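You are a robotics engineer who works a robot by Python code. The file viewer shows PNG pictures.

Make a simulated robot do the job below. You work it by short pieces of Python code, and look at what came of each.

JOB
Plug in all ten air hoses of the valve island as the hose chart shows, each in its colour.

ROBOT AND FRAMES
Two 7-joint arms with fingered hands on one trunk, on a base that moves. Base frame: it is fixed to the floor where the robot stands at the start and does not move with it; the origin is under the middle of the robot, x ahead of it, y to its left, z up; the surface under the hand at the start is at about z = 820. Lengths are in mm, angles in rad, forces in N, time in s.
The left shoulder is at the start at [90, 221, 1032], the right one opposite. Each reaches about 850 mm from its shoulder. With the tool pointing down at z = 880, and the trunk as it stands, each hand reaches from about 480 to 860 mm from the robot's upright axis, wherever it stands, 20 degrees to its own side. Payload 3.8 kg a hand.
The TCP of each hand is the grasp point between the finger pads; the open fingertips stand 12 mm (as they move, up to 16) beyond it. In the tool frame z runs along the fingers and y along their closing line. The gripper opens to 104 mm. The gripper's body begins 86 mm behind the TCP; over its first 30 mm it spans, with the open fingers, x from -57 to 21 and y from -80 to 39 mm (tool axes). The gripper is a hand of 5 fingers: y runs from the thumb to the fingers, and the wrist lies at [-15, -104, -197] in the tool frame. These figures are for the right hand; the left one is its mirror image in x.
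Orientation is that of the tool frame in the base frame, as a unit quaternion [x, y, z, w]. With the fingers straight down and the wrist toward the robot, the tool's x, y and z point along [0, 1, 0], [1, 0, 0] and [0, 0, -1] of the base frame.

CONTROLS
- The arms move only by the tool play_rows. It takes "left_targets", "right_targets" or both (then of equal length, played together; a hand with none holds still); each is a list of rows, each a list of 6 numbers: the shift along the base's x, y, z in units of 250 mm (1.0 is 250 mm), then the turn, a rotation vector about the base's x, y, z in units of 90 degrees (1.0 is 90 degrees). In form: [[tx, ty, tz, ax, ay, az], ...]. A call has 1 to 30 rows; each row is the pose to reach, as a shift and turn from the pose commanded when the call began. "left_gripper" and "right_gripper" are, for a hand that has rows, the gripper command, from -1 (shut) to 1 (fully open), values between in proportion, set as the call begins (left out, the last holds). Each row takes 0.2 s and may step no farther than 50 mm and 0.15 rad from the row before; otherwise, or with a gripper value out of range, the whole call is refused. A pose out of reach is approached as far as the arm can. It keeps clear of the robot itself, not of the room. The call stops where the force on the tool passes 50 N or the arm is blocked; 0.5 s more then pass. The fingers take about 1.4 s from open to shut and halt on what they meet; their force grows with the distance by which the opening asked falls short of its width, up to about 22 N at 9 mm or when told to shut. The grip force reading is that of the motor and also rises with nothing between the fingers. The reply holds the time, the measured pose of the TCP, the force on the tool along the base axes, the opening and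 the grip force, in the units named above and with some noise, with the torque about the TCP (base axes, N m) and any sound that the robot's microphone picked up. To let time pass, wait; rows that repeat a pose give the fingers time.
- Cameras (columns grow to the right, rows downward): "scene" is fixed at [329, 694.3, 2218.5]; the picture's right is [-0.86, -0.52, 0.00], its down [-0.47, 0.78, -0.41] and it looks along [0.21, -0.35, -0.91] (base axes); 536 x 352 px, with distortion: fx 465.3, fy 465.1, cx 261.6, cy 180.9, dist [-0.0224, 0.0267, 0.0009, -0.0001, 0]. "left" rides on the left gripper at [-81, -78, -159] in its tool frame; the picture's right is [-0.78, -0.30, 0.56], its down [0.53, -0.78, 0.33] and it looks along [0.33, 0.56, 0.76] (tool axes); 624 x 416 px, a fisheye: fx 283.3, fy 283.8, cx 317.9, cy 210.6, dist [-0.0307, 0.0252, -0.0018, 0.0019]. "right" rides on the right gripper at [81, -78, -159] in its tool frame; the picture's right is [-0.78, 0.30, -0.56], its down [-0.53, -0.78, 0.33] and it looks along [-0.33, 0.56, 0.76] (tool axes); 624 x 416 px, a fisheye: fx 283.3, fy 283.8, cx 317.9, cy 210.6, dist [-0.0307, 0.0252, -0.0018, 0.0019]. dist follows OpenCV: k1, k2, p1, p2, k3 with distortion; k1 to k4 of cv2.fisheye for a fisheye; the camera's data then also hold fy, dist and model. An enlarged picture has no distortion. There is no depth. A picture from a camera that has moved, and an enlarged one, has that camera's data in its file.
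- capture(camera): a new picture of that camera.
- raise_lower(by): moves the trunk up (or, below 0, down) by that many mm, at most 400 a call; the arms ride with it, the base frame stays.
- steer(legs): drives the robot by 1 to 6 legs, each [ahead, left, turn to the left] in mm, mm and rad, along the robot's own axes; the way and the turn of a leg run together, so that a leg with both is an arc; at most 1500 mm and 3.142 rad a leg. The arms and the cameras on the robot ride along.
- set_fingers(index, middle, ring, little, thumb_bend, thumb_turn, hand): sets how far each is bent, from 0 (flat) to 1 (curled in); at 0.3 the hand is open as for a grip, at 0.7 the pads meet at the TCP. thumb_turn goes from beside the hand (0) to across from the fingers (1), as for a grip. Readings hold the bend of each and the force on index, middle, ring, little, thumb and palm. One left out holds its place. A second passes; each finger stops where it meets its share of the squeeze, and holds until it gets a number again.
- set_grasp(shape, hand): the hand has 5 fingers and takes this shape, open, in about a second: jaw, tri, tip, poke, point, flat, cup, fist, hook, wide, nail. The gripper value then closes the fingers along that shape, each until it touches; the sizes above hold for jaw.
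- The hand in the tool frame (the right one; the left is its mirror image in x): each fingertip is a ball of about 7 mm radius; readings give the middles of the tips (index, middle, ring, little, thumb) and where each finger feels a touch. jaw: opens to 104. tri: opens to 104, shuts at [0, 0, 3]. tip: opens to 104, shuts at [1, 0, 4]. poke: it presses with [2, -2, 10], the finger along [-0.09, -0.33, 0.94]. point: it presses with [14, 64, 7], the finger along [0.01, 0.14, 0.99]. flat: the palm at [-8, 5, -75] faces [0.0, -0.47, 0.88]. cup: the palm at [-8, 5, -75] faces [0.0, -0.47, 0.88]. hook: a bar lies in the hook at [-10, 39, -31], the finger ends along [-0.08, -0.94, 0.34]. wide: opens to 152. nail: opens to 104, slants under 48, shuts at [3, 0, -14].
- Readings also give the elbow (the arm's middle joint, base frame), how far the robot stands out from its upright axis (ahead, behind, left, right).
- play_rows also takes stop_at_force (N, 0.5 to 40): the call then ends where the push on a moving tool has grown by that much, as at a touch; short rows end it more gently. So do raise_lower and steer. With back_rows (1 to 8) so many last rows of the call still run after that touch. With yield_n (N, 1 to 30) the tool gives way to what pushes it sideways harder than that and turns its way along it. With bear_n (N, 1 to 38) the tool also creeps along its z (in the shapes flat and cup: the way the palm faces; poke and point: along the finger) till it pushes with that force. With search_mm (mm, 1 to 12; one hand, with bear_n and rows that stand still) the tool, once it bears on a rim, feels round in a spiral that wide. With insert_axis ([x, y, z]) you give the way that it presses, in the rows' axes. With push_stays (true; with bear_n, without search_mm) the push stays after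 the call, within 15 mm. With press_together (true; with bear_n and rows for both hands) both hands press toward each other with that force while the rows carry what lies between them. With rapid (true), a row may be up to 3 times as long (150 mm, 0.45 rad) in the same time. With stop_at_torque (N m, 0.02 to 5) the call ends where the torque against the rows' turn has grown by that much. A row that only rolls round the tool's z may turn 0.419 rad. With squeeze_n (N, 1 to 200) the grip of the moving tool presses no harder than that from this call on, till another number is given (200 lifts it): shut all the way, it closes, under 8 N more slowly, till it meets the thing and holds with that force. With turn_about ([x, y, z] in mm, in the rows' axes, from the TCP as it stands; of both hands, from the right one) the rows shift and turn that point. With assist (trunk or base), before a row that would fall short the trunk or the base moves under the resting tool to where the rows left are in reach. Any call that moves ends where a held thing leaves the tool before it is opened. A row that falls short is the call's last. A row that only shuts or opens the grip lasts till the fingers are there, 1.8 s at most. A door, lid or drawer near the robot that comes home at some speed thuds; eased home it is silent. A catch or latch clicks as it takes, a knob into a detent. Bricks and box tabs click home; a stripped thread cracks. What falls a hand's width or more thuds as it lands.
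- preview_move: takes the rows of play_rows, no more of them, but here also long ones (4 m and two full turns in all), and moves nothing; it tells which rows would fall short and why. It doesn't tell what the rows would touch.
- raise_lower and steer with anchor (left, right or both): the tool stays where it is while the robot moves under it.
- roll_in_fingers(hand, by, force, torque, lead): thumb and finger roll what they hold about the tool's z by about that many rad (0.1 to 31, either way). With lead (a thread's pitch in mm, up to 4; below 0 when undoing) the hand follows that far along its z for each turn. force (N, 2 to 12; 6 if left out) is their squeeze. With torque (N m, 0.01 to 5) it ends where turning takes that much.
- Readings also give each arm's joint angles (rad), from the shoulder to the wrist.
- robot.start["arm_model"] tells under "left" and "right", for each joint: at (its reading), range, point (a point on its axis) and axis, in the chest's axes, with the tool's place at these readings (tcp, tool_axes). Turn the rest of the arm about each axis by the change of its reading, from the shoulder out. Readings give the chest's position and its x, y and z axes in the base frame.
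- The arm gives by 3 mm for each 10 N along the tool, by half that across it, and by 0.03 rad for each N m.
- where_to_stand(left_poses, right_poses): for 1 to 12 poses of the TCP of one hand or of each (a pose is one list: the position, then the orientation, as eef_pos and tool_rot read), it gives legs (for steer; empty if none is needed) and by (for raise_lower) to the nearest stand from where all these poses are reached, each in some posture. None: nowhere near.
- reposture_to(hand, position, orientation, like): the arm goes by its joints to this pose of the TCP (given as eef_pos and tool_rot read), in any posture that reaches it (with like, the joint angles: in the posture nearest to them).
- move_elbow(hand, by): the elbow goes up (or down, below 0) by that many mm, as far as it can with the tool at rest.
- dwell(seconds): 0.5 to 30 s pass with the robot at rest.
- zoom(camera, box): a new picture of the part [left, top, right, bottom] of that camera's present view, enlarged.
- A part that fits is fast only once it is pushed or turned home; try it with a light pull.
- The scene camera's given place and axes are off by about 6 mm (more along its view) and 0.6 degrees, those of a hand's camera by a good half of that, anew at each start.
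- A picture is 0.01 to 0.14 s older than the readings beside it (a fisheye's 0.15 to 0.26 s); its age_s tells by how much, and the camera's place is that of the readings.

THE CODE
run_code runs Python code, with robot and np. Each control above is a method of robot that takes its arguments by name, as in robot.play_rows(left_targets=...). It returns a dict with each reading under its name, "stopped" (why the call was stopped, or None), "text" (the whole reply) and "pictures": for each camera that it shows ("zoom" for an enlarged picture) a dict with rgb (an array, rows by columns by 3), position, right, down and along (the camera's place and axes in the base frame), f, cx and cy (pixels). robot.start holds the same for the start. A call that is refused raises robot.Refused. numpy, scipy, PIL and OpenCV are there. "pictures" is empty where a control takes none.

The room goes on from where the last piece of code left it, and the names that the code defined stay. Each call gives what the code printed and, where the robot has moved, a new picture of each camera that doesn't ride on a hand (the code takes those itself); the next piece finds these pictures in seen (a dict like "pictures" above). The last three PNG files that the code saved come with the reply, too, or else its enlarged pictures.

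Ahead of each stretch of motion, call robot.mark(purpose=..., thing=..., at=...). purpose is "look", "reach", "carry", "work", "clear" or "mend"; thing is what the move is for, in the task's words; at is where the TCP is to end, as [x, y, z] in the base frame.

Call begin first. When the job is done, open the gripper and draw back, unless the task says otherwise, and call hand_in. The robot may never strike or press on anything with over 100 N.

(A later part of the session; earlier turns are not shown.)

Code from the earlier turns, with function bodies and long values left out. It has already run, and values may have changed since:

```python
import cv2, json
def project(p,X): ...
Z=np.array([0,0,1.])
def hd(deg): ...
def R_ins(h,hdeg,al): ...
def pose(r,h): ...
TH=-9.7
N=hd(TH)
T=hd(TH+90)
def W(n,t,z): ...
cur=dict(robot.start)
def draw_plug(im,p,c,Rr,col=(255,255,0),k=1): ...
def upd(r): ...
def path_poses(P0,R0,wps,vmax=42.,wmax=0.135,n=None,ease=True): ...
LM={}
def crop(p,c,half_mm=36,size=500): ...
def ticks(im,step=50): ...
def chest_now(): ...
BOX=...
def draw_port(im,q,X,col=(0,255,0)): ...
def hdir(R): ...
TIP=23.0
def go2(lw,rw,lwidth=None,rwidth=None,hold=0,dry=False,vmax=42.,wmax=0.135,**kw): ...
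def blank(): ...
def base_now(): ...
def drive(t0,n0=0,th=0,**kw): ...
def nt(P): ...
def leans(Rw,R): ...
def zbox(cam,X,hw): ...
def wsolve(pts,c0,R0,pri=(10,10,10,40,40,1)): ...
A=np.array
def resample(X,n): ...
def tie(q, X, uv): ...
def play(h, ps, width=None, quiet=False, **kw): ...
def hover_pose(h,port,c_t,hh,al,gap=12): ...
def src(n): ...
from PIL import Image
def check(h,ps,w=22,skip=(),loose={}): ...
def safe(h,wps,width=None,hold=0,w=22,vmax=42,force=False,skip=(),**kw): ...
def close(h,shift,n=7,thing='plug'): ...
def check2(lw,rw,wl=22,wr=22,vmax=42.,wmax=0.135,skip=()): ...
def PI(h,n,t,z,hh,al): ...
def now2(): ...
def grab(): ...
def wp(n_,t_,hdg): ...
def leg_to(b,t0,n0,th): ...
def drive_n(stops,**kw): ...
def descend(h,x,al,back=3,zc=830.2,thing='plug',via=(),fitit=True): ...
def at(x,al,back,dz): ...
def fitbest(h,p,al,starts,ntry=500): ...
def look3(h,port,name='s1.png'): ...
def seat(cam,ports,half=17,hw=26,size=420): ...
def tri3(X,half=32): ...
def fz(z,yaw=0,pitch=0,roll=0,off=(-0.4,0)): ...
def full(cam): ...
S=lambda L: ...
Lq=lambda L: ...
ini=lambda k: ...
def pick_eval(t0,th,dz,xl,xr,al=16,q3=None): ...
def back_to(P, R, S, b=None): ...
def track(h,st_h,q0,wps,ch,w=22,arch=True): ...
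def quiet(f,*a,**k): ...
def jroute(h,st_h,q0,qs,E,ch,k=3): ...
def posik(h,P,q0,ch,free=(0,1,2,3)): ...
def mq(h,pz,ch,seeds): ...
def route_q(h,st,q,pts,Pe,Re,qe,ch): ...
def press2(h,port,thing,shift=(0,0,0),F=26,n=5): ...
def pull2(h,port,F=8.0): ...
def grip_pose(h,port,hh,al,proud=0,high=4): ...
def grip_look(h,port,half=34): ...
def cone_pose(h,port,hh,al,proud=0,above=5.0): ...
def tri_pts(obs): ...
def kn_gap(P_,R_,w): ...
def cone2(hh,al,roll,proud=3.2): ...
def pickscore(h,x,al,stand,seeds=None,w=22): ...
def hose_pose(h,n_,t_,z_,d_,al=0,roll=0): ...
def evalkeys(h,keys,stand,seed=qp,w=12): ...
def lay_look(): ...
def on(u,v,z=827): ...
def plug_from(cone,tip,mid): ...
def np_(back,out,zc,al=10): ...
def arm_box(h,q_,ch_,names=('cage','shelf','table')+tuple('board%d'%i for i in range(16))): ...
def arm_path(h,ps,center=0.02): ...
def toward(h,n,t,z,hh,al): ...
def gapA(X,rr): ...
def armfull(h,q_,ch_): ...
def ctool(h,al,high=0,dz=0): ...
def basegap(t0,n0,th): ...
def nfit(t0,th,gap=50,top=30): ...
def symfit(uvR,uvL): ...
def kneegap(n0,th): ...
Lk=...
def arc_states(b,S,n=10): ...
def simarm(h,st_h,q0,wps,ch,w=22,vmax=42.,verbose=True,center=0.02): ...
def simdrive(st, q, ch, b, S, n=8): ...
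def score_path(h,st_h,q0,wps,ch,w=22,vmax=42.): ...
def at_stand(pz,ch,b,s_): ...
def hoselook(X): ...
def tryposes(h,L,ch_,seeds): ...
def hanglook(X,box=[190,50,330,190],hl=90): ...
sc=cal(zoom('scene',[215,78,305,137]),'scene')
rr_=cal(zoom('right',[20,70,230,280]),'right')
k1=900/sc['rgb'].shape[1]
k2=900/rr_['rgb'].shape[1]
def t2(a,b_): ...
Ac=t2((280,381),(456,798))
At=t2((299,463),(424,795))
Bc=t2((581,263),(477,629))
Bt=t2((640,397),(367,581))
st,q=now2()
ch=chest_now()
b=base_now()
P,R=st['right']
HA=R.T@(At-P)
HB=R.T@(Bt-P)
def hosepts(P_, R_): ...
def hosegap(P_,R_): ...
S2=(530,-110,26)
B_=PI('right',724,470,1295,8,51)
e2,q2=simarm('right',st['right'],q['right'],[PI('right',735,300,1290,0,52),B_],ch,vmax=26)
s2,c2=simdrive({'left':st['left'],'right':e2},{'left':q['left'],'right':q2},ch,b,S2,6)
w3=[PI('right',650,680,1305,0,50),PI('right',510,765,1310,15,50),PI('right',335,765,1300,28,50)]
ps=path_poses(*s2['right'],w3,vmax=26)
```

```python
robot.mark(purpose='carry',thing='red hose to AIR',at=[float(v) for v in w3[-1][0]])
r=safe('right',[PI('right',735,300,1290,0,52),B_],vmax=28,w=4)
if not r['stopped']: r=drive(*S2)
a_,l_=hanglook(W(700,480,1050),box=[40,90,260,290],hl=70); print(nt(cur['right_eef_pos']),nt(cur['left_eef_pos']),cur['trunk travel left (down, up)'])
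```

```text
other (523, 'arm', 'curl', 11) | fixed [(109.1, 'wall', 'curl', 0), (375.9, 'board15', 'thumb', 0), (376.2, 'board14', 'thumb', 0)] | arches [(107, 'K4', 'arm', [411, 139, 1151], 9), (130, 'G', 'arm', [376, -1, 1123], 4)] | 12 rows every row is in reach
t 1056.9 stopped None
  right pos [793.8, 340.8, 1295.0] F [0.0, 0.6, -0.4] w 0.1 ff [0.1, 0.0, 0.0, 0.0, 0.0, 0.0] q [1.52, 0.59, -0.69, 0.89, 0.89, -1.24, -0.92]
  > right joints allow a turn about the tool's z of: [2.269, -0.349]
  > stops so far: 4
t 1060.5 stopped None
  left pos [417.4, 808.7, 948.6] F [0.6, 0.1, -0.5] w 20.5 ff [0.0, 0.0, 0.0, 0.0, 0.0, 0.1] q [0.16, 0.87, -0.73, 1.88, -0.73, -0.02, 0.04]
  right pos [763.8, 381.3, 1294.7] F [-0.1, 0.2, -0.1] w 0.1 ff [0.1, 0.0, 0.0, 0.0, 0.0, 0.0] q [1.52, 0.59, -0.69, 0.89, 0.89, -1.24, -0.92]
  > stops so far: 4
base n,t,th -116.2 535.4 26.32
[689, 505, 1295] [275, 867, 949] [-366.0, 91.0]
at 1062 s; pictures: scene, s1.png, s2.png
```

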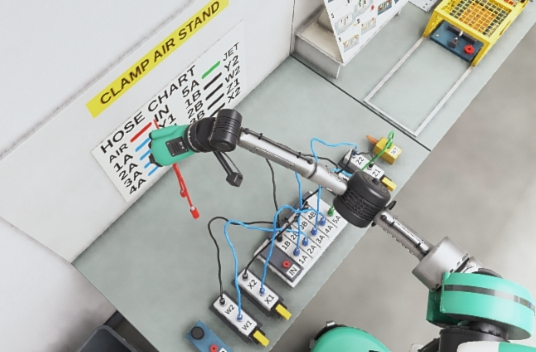

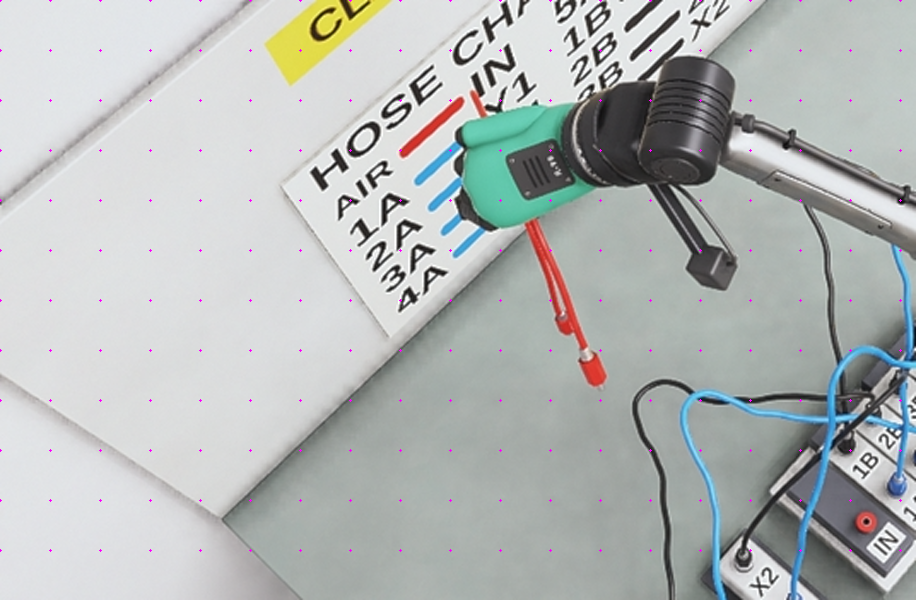

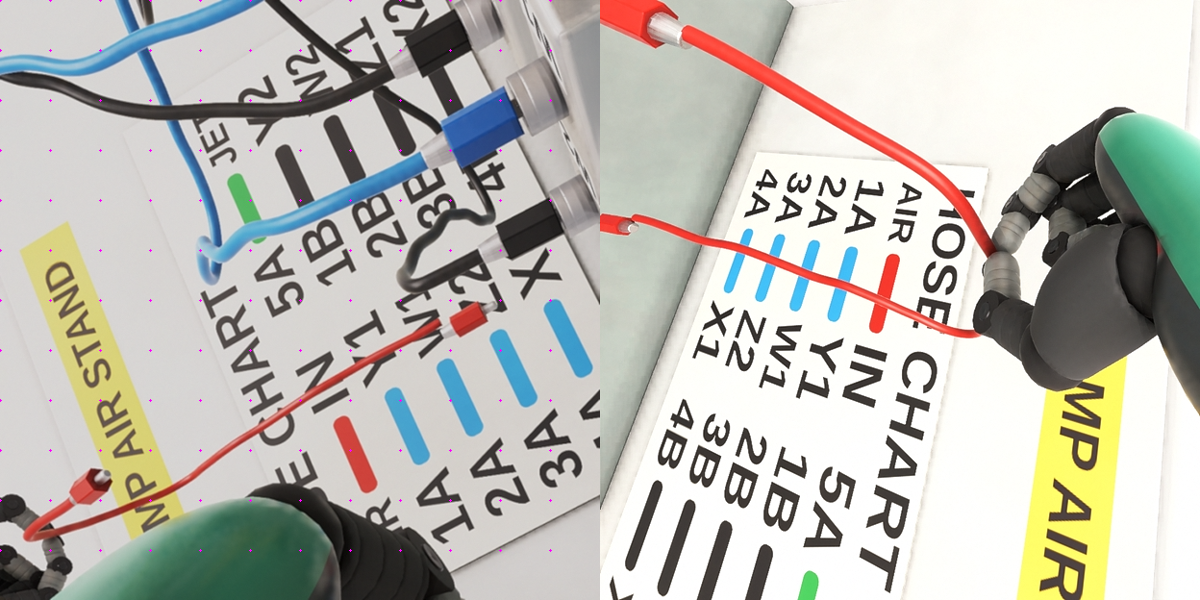

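```python
st,q=now2(); ch=chest_now()
w3=[PI('right',650,675,1303,-2,50),PI('right',510,755,1308,14,50),PI('right',348,745,1298,28,50)]
print(nt(w3[-1][0]+w3[-1][1]@HA))
GL=hover_pose('left','AIR',ctool('left',18,3,3),10,18,gap=52); dL=hdir(GL[1]); preL=(GL[0]-dL*52,GL[1]); print(nt(GL[0]),nt(preL[0]))
ok=check2([preL],w3,wl=28,wr=4,vmax=27,wmax=0.1)
ps=path_poses(*st['right'],w3,vmax=26); print(min(hosegap(*p) for p in ps),min(hosegap(*p)[1] for p in ps))
if ok:
    robot.mark(purpose='carry',thing='red hose to AIR',at=[float(v) for v in w3[-1][0]])
    r=go2([preL],w3,lwidth=30,vmax=27,wmax=0.1,hold=3)
    Xp=pose(cur,'right')[0]+pose(cur,'right')[1]@HA+[0,0,23]; print(nt(Xp))
    def air3(X,half=40,hw=(70,40,24)):
        v=[crop(zbox(cam,X,w_),X,half,610) for cam,w_ in zip(('left','right','scene'),hw)]
        Image.fromarray(np.hstack([ticks((255*(q_['rgb']/255.)**0.75).astype(np.uint8)) for q_ in v])).save('s1.png'); return v
    v=air3(Xp)
```

```text
[388, 752, 938]
[381, 745, 960] [329, 736, 960]
21 rows; hands (268, 'palm', 'thumb', 20)
  left margin 0.63 fixed [(77.9, 'hW1', 'idx', 20), (80.6, 'AIR', 'idx', 12)] arches [(79, 'B2', 'idx', [373, 636, 937], 20), (126, 'K1', 'idx', [436, 641, 932], 20), (144, 'B1', 'idx', [369, 544, 964], 20)]
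  right margin 0.57 fixed [(158.7, 'wall', 'curl', 0), (367.6, 'hW1', 'thumb', 20)] arches [(121, 'K2', 'arm', [410, 389, 1139], 18), (137, 'B1', 'arm', [415, 444, 1148], 16), (154, 'B3', 'arm', [427, 332, 1103], 19)]
21 rows: ['every row is in reach']
((77, 'K1', 29), (106, 'table')) (39, 'knob')
t 1070.3 stopped None
  left pos [448.4, 667.2, 960.1] F [-0.4, -0.2, -0.7] w 28.8 ff [0.1, 0.0, 0.2, 0.0, 0.0, 0.0] q [0.76, 0.76, -1.38, 1.83, -0.48, -0.13, 0.02]
  right pos [466.7, 675.0, 1298.2] F [0.5, -0.2, -0.9] w 0.1 ff [0.0, 0.0, 0.1, 0.0, 0.0, 0.0] q [1.26, 0.43, -0.65, 1.82, 1.17, -1.48, -0.76]
  > left_mean force: [0.11, -0.16, 0.15]
  > right_mean force: [-0.02, 0.02, -0.49]
  > left joints allow a turn about the tool's z of: [3.84, -1.222]
  > right joints allow a turn about the tool's z of: [2.618, -2.618]
  > stops so far: 4
[387, 750, 962]
at 1072 s; pictures: scene, s1.png
```

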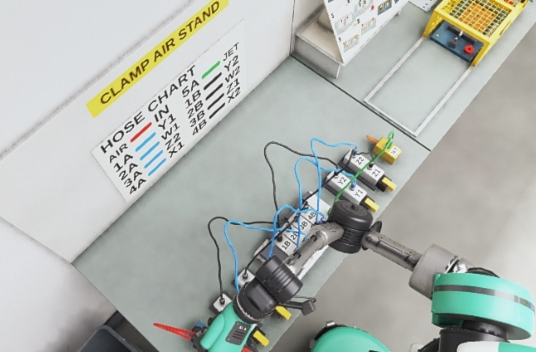

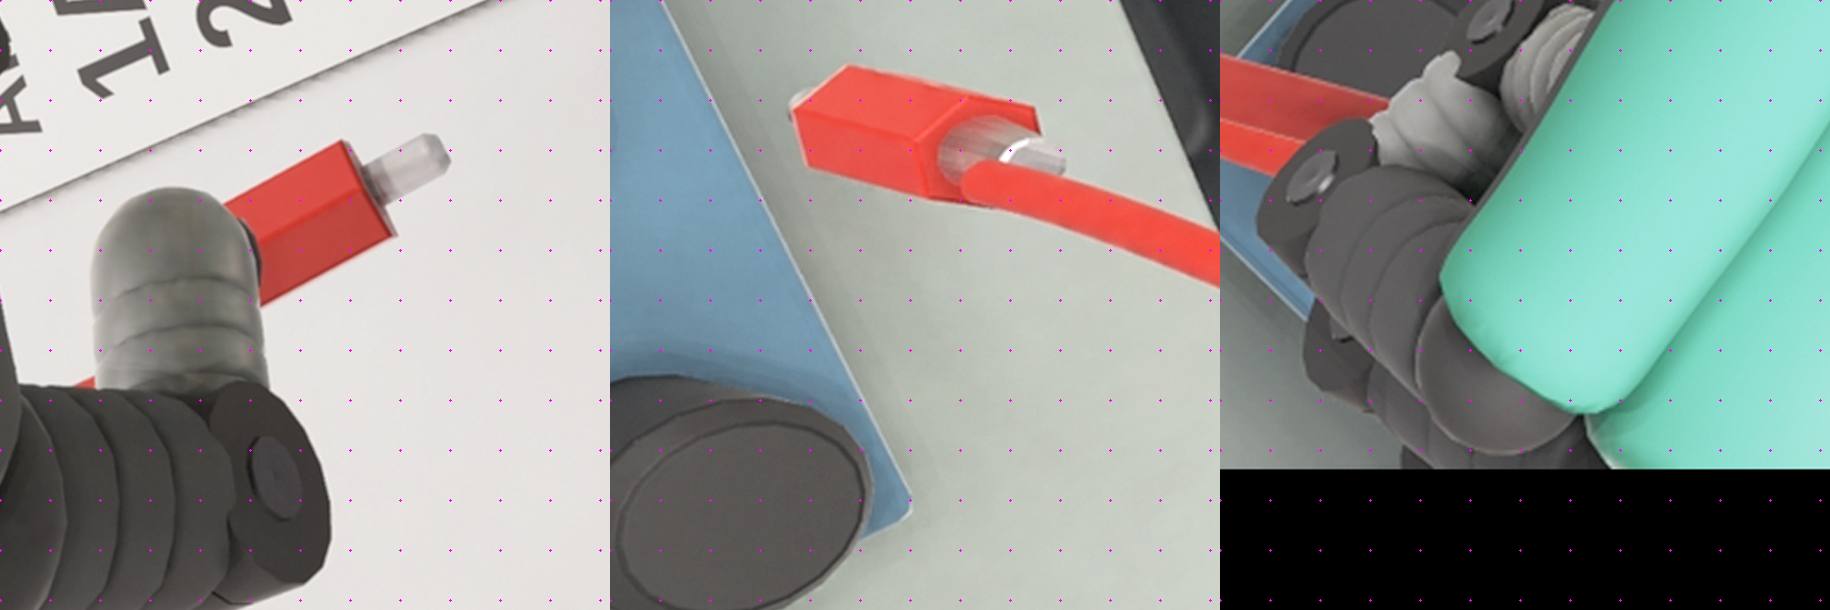

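```python
def redc(q_):
    im=q_['rgb'].astype(int); m=(im[...,0]>1.8*im[...,1])&(im[...,0]>80); ys,xs=np.nonzero(m); return (round(xs.max()),round(ys.min()),round(xs.mean(),1),round(ys.mean(),1))
for i in range(8):
    p_=crop(zbox('left',Xp,70),Xp,40,610); print(redc(p_),end=' ')
v=air3(Xp)
```

```text
(414, 202, np.float64(313.0), np.float64(291.4)) (414, 202, np.float64(312.9), np.float64(291.4)) (414, 202, np.float64(312.9), np.float64(291.5)) (414, 202, np.float64(313.0), np.float64(291.4)) (414, 202, np.float64(312.9), np.float64(291.4)) (414, 202, np.float64(312.9), np.float64(291.4)) (414, 202, np.float64(313.1), np.float64(291.4)) (414, 202, np.float64(313.0), np.float64(291.4))
at 1074 s; pictures: s1.png
```

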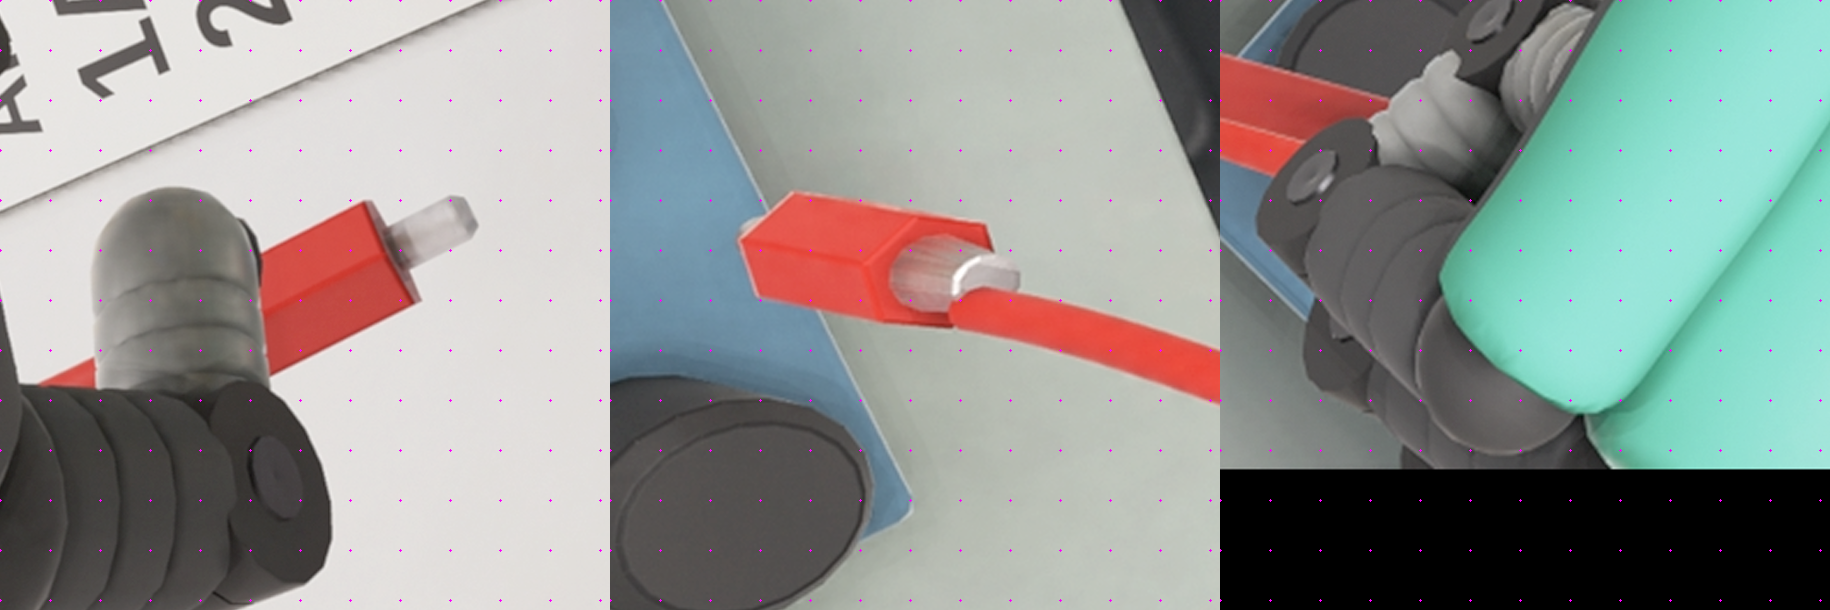

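```python
def redpos():
    a=redc(crop(zbox('left',Xp,70),Xp,40,610)); return a[0],a[1]
out=[]
for i in range(12):
    r=upd(robot.dwell(seconds=0.5)); out.append((r['time'],)+redpos())
print(out); blank()
```

```text
[(1074.5, 414, 229), (1075.9, 422, 222), (1077.4, 421, 212), (1078.8, 409, 192), (1080.2, 401, 185), (1081.5, 411, 201), (1082.1, 416, 209), (1082.7, 415, 209), (1083.2, 410, 200), (1083.7, 415, 209), (1084.2, 412, 205), (1084.7, 413, 205)]
at 1085 s; pictures: scene, b.png
```

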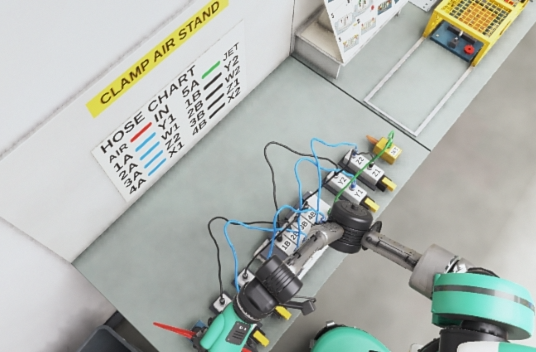

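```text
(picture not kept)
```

```python
Xm=W(366,746,935)
vl=crop(zbox('left',Xm,110),Xm,75,900); vr=crop(zbox('right',Xm,60),Xm,75,900); ims=[]
P,R=pose(cur,'left')
for q_ in (vl,vr):
    im=ticks((255*(q_['rgb']/255.)**0.75).astype(np.uint8)); draw_port(im,q_,LM['AIR'])
    for i in (0,4):
        Y=P+R@A(cur['left_fingertips'][i]); u=project(q_,Y); cv2.circle(im,(int(u[0]),int(u[1])),int(7*q_['f']/np.linalg.norm(Y-q_['position'])),(255,255,0),1)
    ims.append(im)
Image.fromarray(np.hstack(ims)).save('s1.png')
```

```text
at 1085 s; pictures: s1.png
```

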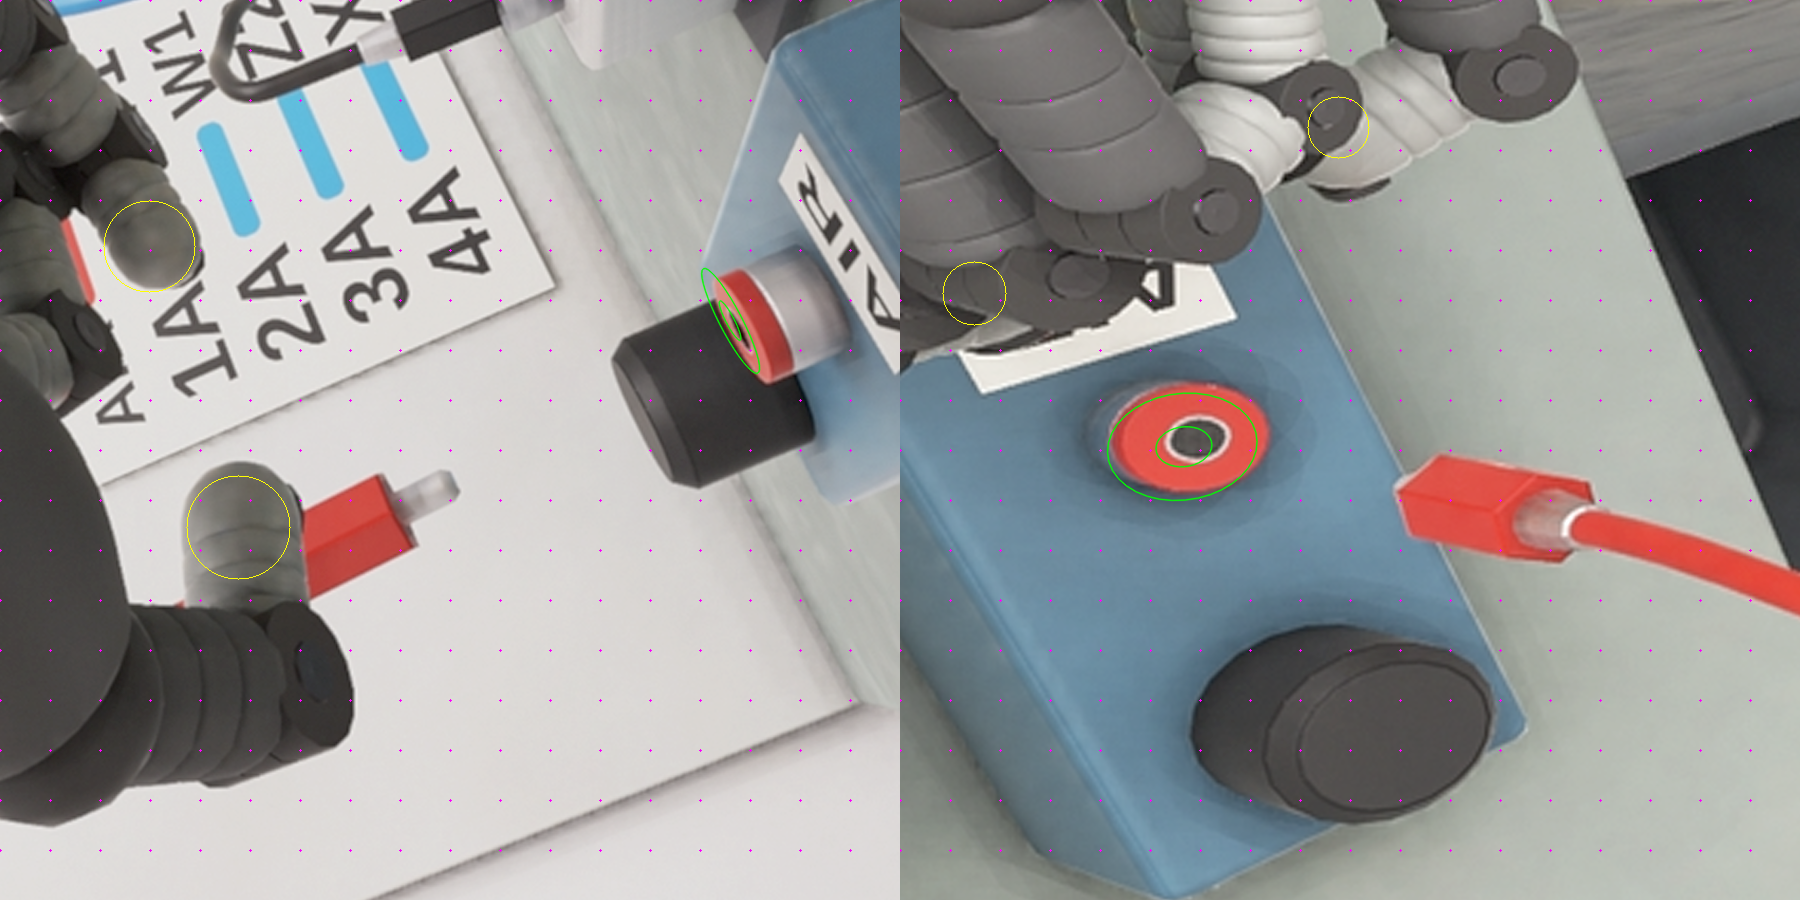

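```python
ql2,offL=tie(vl,LM['AIR'],(738,328)); qr2,offR=tie(vr,LM['AIR'],(298,439)); print(offL.round(1),offR.round(1))
pts=[(ql2,(TIP,0,0),A([455,481.])),(ql2,(12,0,0),A([399,510.])),(qr2,(-12,0,0),A([649,519.])),(qr2,(-22,0,0),A([680,524.])),(qr2,(12,0,0),A([556,497.]))]
P,R=pose(cur,'left'); d=hdir(R)
c,Rw=wsolve(pts,Xp,np.array([-Z,np.cross(d,-Z),d]).T); print(nt(c),Rw[:,0].round(3),leans(Rw,R))
ims=[]
best=None
for ro in range(-30,30,5):
    pass
for q_ in (ql2,qr2):
    cq=crop(q_,c,30,600); im=(255*(cq['rgb']/255.)**0.75).astype(np.uint8); draw_plug(im,cq,c,Rw); ims.append(im)
Image.fromarray(np.hstack(ims)).save('s1.png')
c_hand=c-offL   # in the frame of the left hand's own readings
print('plug in tool',(R.T@(c_hand-P)).round(1),'axis',(R.T@Rw[:,0]).round(3),cur['left_fingertips'])
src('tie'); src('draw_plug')
```

```text
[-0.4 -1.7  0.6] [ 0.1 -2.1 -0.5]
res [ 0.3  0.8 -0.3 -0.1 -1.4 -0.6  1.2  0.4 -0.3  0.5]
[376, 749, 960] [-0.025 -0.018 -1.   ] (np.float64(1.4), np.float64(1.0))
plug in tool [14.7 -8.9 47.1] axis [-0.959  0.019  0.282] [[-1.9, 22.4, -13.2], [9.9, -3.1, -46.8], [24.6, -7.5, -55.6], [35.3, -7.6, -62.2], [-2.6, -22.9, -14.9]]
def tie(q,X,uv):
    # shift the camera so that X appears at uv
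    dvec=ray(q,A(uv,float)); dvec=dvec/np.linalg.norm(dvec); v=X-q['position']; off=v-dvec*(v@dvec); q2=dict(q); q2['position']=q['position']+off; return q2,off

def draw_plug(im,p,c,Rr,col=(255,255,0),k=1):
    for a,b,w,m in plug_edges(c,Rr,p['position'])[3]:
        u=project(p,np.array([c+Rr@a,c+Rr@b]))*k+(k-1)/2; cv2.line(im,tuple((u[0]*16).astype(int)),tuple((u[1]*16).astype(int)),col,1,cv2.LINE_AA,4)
at 1085 s; pictures: s1.png
```

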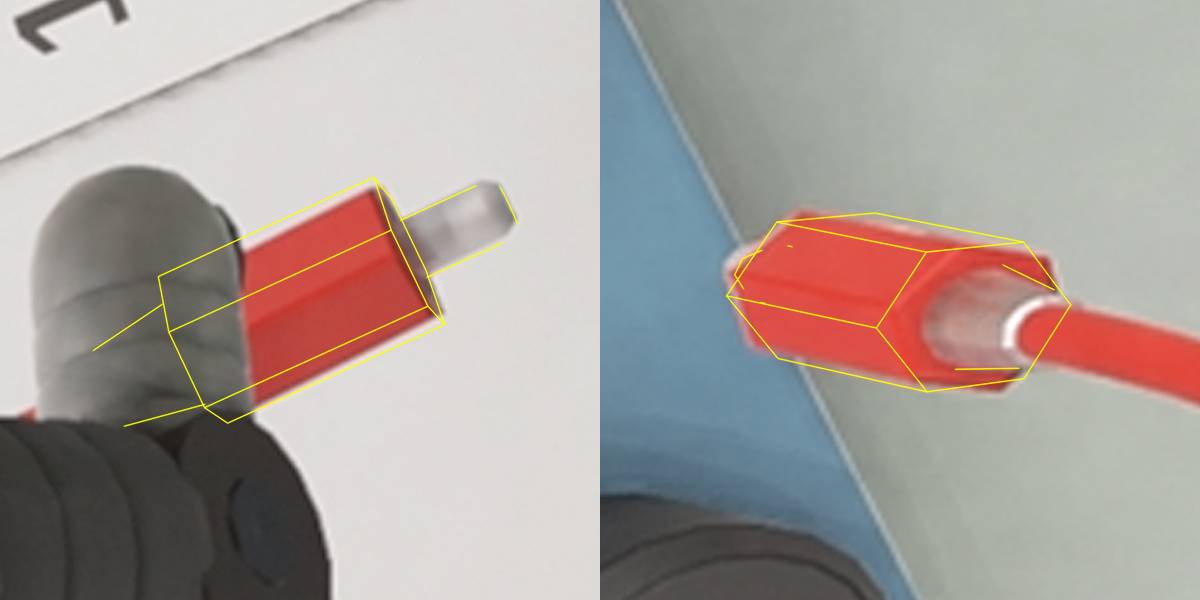

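```python
def Rhex(ax,hh):
    x_=ax/np.linalg.norm(ax); d=hd(hh+TH); y_=np.cross(d,x_); y_/=np.linalg.norm(y_); return np.array([x_,y_,np.cross(x_,y_)]).T
rows_=[]
for q_ in (ql2,qr2):
    ims=[]
    for hh in (-24,-16,-8):
        cq=crop(q_,c,24,450); im=(255*(cq['rgb']/255.)**0.75).astype(np.uint8); draw_plug(im,cq,c,Rhex(Rw[:,0],hh)); ims.append(im)
    rows_.append(np.hstack(ims))
Image.fromarray(np.vstack(rows_)).save('s1.png'); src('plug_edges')
```

```text
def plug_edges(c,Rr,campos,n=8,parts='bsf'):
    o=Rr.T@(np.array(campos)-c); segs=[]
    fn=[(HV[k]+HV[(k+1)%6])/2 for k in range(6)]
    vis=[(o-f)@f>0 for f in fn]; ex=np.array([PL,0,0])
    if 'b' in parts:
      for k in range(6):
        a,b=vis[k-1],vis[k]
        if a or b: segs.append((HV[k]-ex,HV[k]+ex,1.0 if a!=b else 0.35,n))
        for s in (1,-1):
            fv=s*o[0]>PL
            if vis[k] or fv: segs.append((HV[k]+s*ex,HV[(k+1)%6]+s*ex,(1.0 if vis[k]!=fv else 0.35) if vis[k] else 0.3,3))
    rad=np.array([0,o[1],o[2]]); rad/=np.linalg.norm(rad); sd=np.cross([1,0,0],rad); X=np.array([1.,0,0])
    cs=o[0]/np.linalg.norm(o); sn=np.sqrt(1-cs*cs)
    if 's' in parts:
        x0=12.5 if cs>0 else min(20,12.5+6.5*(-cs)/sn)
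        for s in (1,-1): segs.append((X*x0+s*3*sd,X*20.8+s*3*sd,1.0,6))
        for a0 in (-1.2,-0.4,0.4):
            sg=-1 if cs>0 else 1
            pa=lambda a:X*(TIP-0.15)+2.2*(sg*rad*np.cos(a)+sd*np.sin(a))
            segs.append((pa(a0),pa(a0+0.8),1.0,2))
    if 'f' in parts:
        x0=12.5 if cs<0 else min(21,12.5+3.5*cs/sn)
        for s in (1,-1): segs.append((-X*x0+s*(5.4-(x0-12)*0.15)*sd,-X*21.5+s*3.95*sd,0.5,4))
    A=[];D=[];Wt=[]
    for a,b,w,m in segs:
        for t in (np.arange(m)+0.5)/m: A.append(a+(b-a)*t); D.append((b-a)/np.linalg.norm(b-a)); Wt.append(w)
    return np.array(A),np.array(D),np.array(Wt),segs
at 1085 s; pictures: s1.png
```

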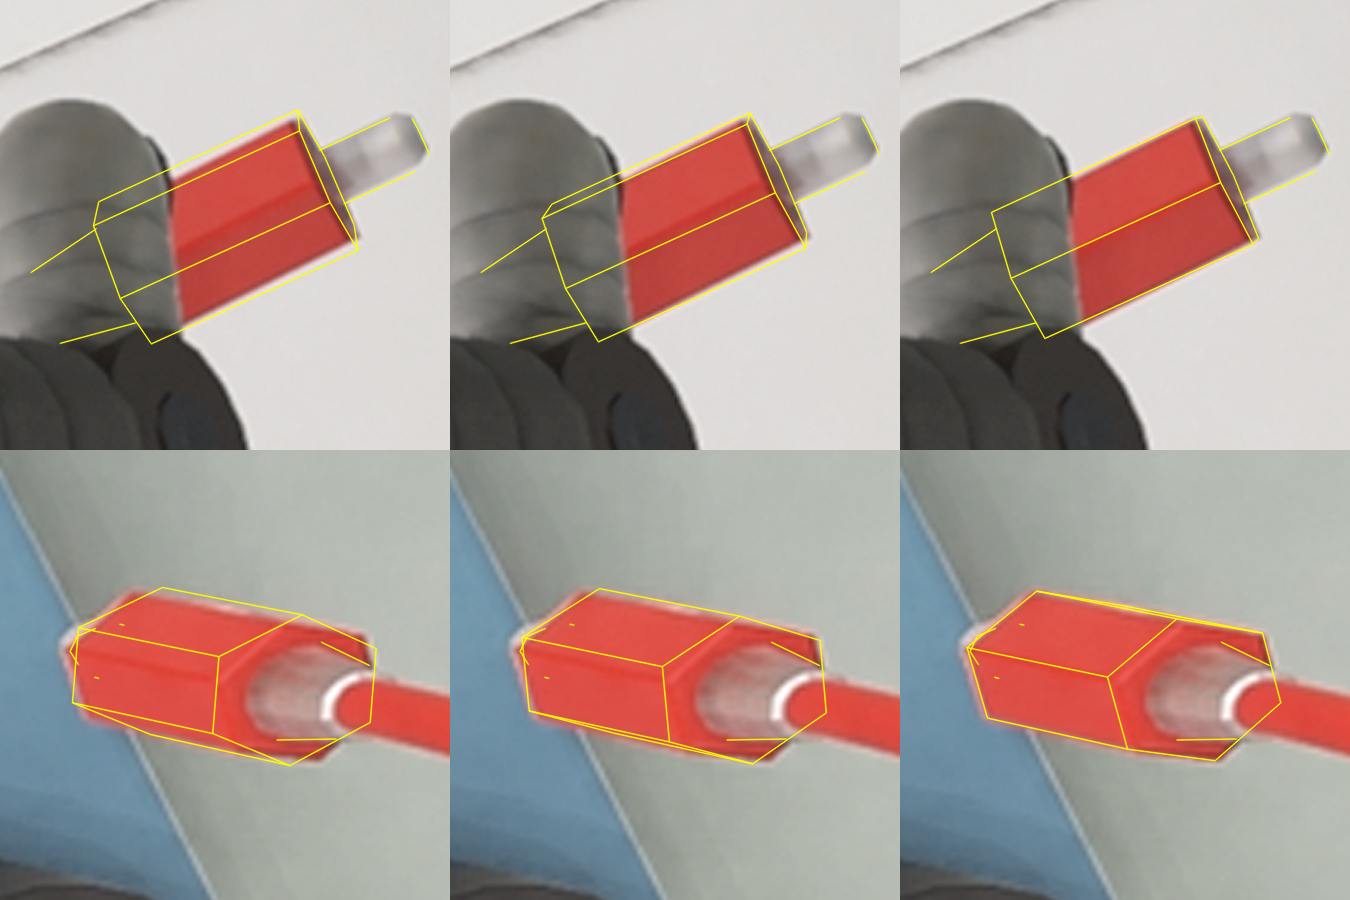

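```python
Rg=R_ins('left',TH-7,17); ct=ctool('left',17,3,2); Pg=c_hand-Rg@ct; dg=hdir(Rg)
ps=path_poses(*pose(cur,'left'),[(Pg-dg*24,Rg),(Pg,Rg)],vmax=12,wmax=0.09)
robot.mark(purpose='reach',thing='hanging plug of the red hose',at=[float(v) for v in Pg])
if check('left',ps,w=28): r=play('left',ps+[ps[-1]])
def airgrip(X,half=36):
    v=[crop(zbox('left',X,70),X,half,800),crop(zbox('right',X,34),X,half,800)]; P,R=pose(cur,'left'); ims=[]
    for q_ in v:
        im=ticks((255*(q_['rgb']/255.)**0.75).astype(np.uint8))
        for i in (0,4):
            Y=P+R@A(cur['left_fingertips'][i]); u=project(q_,Y); cv2.circle(im,(int(u[0]),int(u[1])),int(7*q_['f']/np.linalg.norm(Y-q_['position'])),(255,255,0),1)
        ims.append(im)
    return v,ims
v,ims=airgrip(c_hand)
draw_plug(ims[0],v[0],c_hand,Rhex(Rw[:,0],-7),col=(0,255,0)); draw_plug(ims[1],v[1],c-offR,Rhex(Rw[:,0],-7),col=(0,255,0))
Image.fromarray(np.hstack(ims)).save('s1.png'); P,R=pose(cur,'left'); print((R.T@(c_hand-P)).round(1))
```

```text
other (258, 'palm', 'idx', 6) | fixed [(69.9, 'hW1', 'idx', 6), (71.0, 'cAIR', 'idx', 5), (72.0, 'knob', 'thumb', 6)] | arches [(71, 'B2', 'idx', [374, 635, 943], 6), (99, 'K1', 'idx', [438, 641, 940], 6)] | 7 rows every row is in reach
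t 1086.4 stopped None
  left pos [507.2, 672.6, 961.6] F [-0.7, -0.2, 0.6] w 28.8 ff [0.0, 0.1, 0.0, 0.1, 0.0, 0.1] q [0.92, 0.61, -1.37, 1.4, -0.47, 0.43, 0.03]
  > left joints allow a turn about the tool's z of: [1.047, -2.269]
  > stops so far: 4
[-4.9 -0.8 -9.3]
at 1086 s; pictures: scene, s1.png
```

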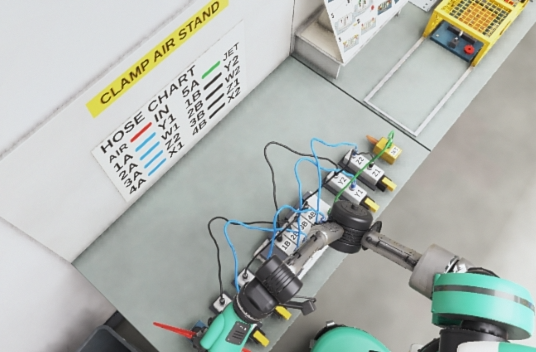

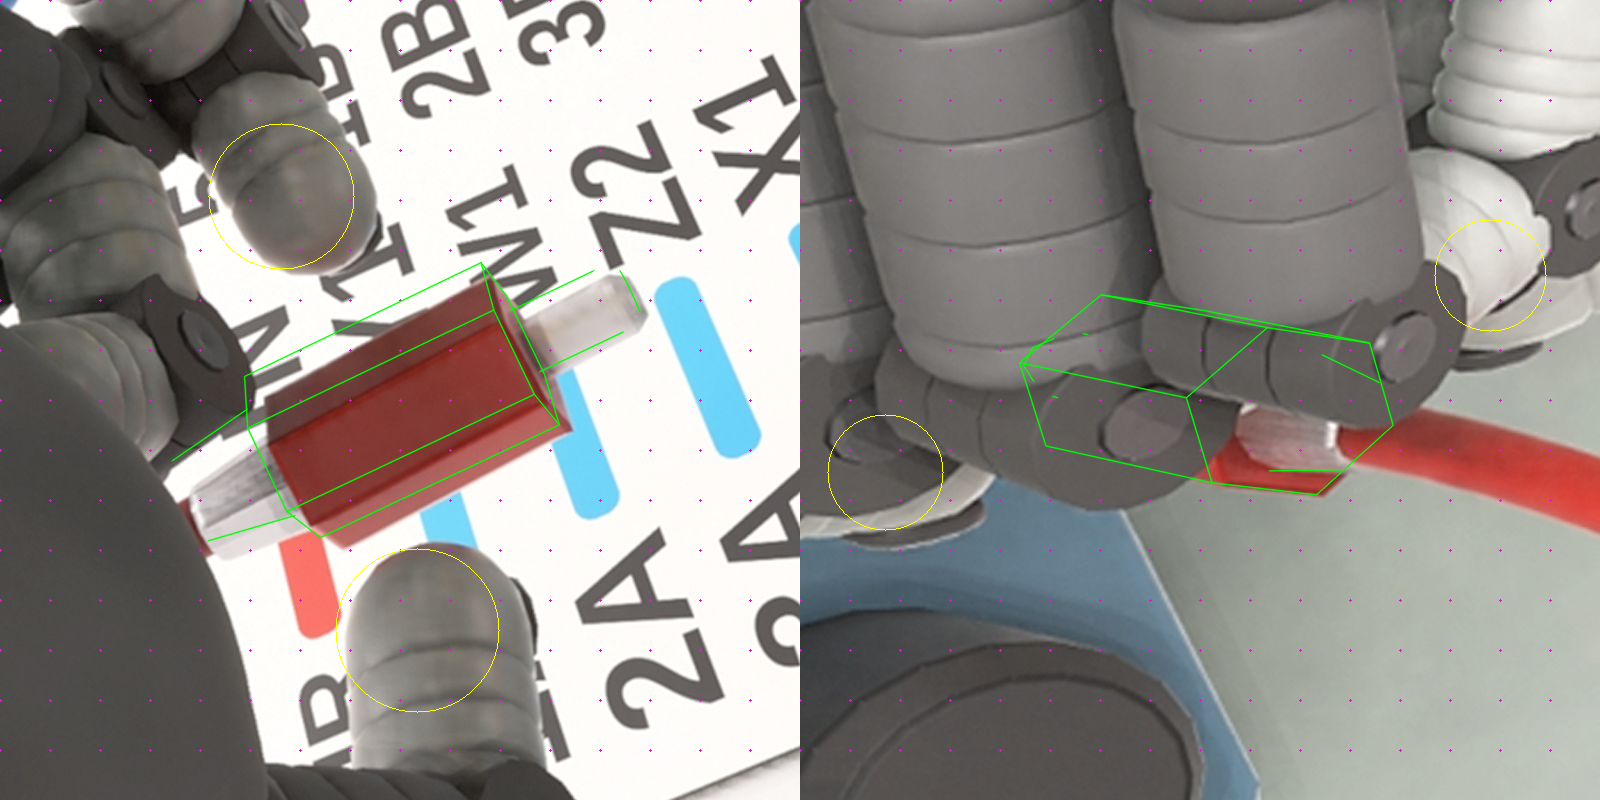

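```python
r=close('left',dg*1.0,n=6)
pk=grab(); cL_,aL_,xL,im=fitbest('left',pk['left'],17,[[3,0,-2,0,0,0],[3,0,-4,0,0,-15],[3,0,-2,0,5,15]])
v,ims=airgrip(c_hand)
Image.fromarray(np.hstack([cv2.resize(im,(800,800)),ims[1]])).save('s1.png'); print(cur['left_touch'],cur['left_fingertips'])
```

```text
close: t 1088.1 w 8.7 motor 21.6 [18.4, 0.1, 0.0, 0.0, 17.1, 0.0] F [0.3, 0.4, -0.7] [509.3, 672.9, 962.7] None
left [ 2.5 -0.9 -0.7 -0.1 -2.  10. ] score 0.38 centre [ -5.3  -1.6 -11.1] axis [-0.966 -0.001  0.259] alpha 15.0
[[-2.8, 5.4, -13.3], None, None, None, [-1.5, -9.0, -12.4]] [[-4.1, 9.7, -14.2], [8.0, -3.9, -53.3], [25.1, -7.0, -61.2], [36.1, -6.7, -67.5], [-2.8, -13.9, -14.1]]
at 1088 s; pictures: scene, s1.png
```

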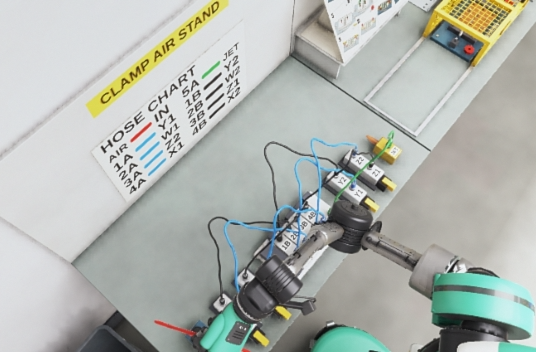

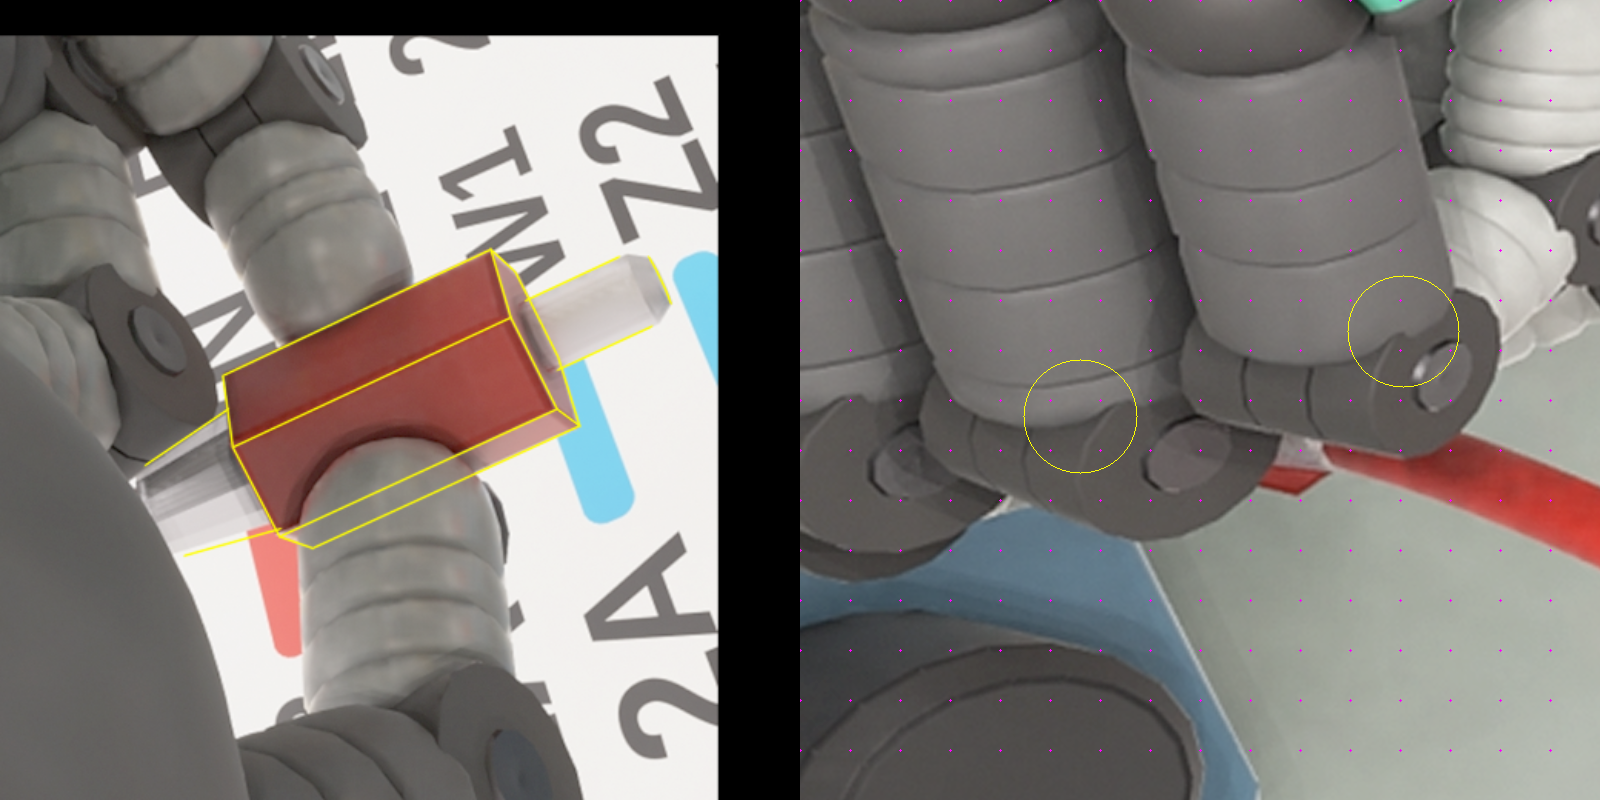

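```python
st,q=now2(); ch=chest_now()
HL=hover_pose('left','AIR',cL_,-9,15.5,gap=13); HL=(HL[0]-offL-hdir(HL[1])*2.0,HL[1]); print(nt(HL[0]))
for E_ in [(388,690,1238,60,48),(388,690,1238,58,42),(395,700,1240,52,45)]:
    pz=PI('right',*E_); e4,q4=simarm('right',st['right'],q['right'],[pz],ch,w=4,vmax=14)
    cam=pz[0]+pz[1]@A([81,-78,-159]); v_=cam-LM['AIR']; u_=pz[1].T@(-v_)/np.linalg.norm(v_)
    print('   cam',nt(cam),'bearing',round(np.degrees(np.arctan2(v_@T,v_@N))),'off vert',round(np.degrees(np.arccos(v_[2]/np.linalg.norm(v_)))),'in pic',(u_@A([-0.78,0.30,-0.56])).round(2),(u_@A([-0.53,-0.78,0.33])).round(2),'plug2',nt(pz[0]+pz[1]@HB),hosegap(*pz))
blank()
```

```text
[380, 742, 921]
right 8 rows; arm (100, 'K2', 7) hand (143, 'B1', 58) margin 0.56 jump 0.13 box (329, 'table') (298.3, 'hW1', 'thumb') 
    q [ 1.16  0.65 -0.65  1.6   1.77 -1.45 -1.6 ] elbow [273, 299, 1214]
   cam [372, 507, 1302] bearing -90 off vert 30 in pic -0.65 -0.03 plug2 [317, 577, 1107] ((68, 'K1', 27), (5, 'AIR'))
right 8 rows; arm (100, 'K2', 7) hand (127, 'B1', 58) margin 0.56 jump 0.14 box (314, 'table') (296.9, 'hW1', 'thumb') 
    q [ 1.07  0.68 -0.58  1.7   1.74 -1.35 -1.61] elbow [265, 284, 1197]
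   cam [363, 502, 1284] bearing -92 off vert 31 in pic -0.69 -0.08 plug2 [321, 592, 1094] ((67, 'K1', 27), (6, 'AIR'))
right 8 rows; arm (100, 'K2', 7) hand (144, 'B1', 58) margin 0.56 jump 0.12 box (323, 'table') (301.4, 'hW1', 'thumb') 
    q [ 1.12  0.66 -0.63  1.69  1.65 -1.33 -1.47] elbow [270, 294, 1205]
   cam [352, 518, 1295] bearing -95 off vert 29 in pic -0.69 -0.09 plug2 [313, 604, 1102] ((72, 'K1', 28), (0, 'AIR'))
at 1088 s; pictures: b.png
```

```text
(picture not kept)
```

```python
E1=PI('right',388,692,1242,58,47)
robot.mark(purpose='carry',thing='red hose plug to AIR',at=[float(v) for v in HL[0]])
if check2([HL],[E1],wl=9,wr=4,vmax=14,wmax=0.08,skip=('AIR',)): r=go2([HL],[E1],vmax=14,wmax=0.08,hold=1)
v=look3('left','AIR')
```

```text
9 rows; hands (254, 'palm', 'idx', 3)
  left margin 0.94 fixed [(48.5, 'knob', 'thumb', 8), (52.4, 'table', 'cam', 8)] arches [(67, 'B2', 'idx', [370, 639, 918], 7), (101, 'K1', 'idx', [436, 641, 932], 5), (157, 'B1', 'idx', [369, 544, 941], 5)]
  right margin 0.53 fixed [(302.3, 'hW1', 'thumb', 8), (305.3, 'hW2', 'thumb', 8)] arches [(112, 'K2', 'arm', [410, 389, 1139], 0), (130, 'B1', 'arm', [415, 444, 1148], 0), (136, 'B3', 'arm', [423, 335, 1098], 4)]
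9 rows: ['every row is in reach']
t 1090.6 stopped None
  left pos [499.8, 667.2, 920.0] F [0.1, -0.6, -0.1] w 8.4 ff [18.2, 0.1, 0.1, 0.0, 17.1, 0.1] q [0.8, 0.55, -1.29, 1.28, -0.46, 0.52, -0.14]
  right pos [500.0, 616.8, 1241.8] F [-0.3, 0.2, -1.8] w 0.1 ff [0.0, 0.1, 0.0, 0.0, 0.0, 0.0] q [1.07, 0.53, -0.48, 1.61, 1.62, -1.54, -1.55]
  > left_touch: [[-2.9, 5.3, -11.9], -, -, -, [-1.4, -8.9, -13.2]]
  > left joints allow a turn about the tool's z of: [1.047, -2.443]
  > right joints allow a turn about the tool's z of: [3.316, -1.92]
  > stops so far: 4
at 1093 s; pictures: scene, s1.png
```

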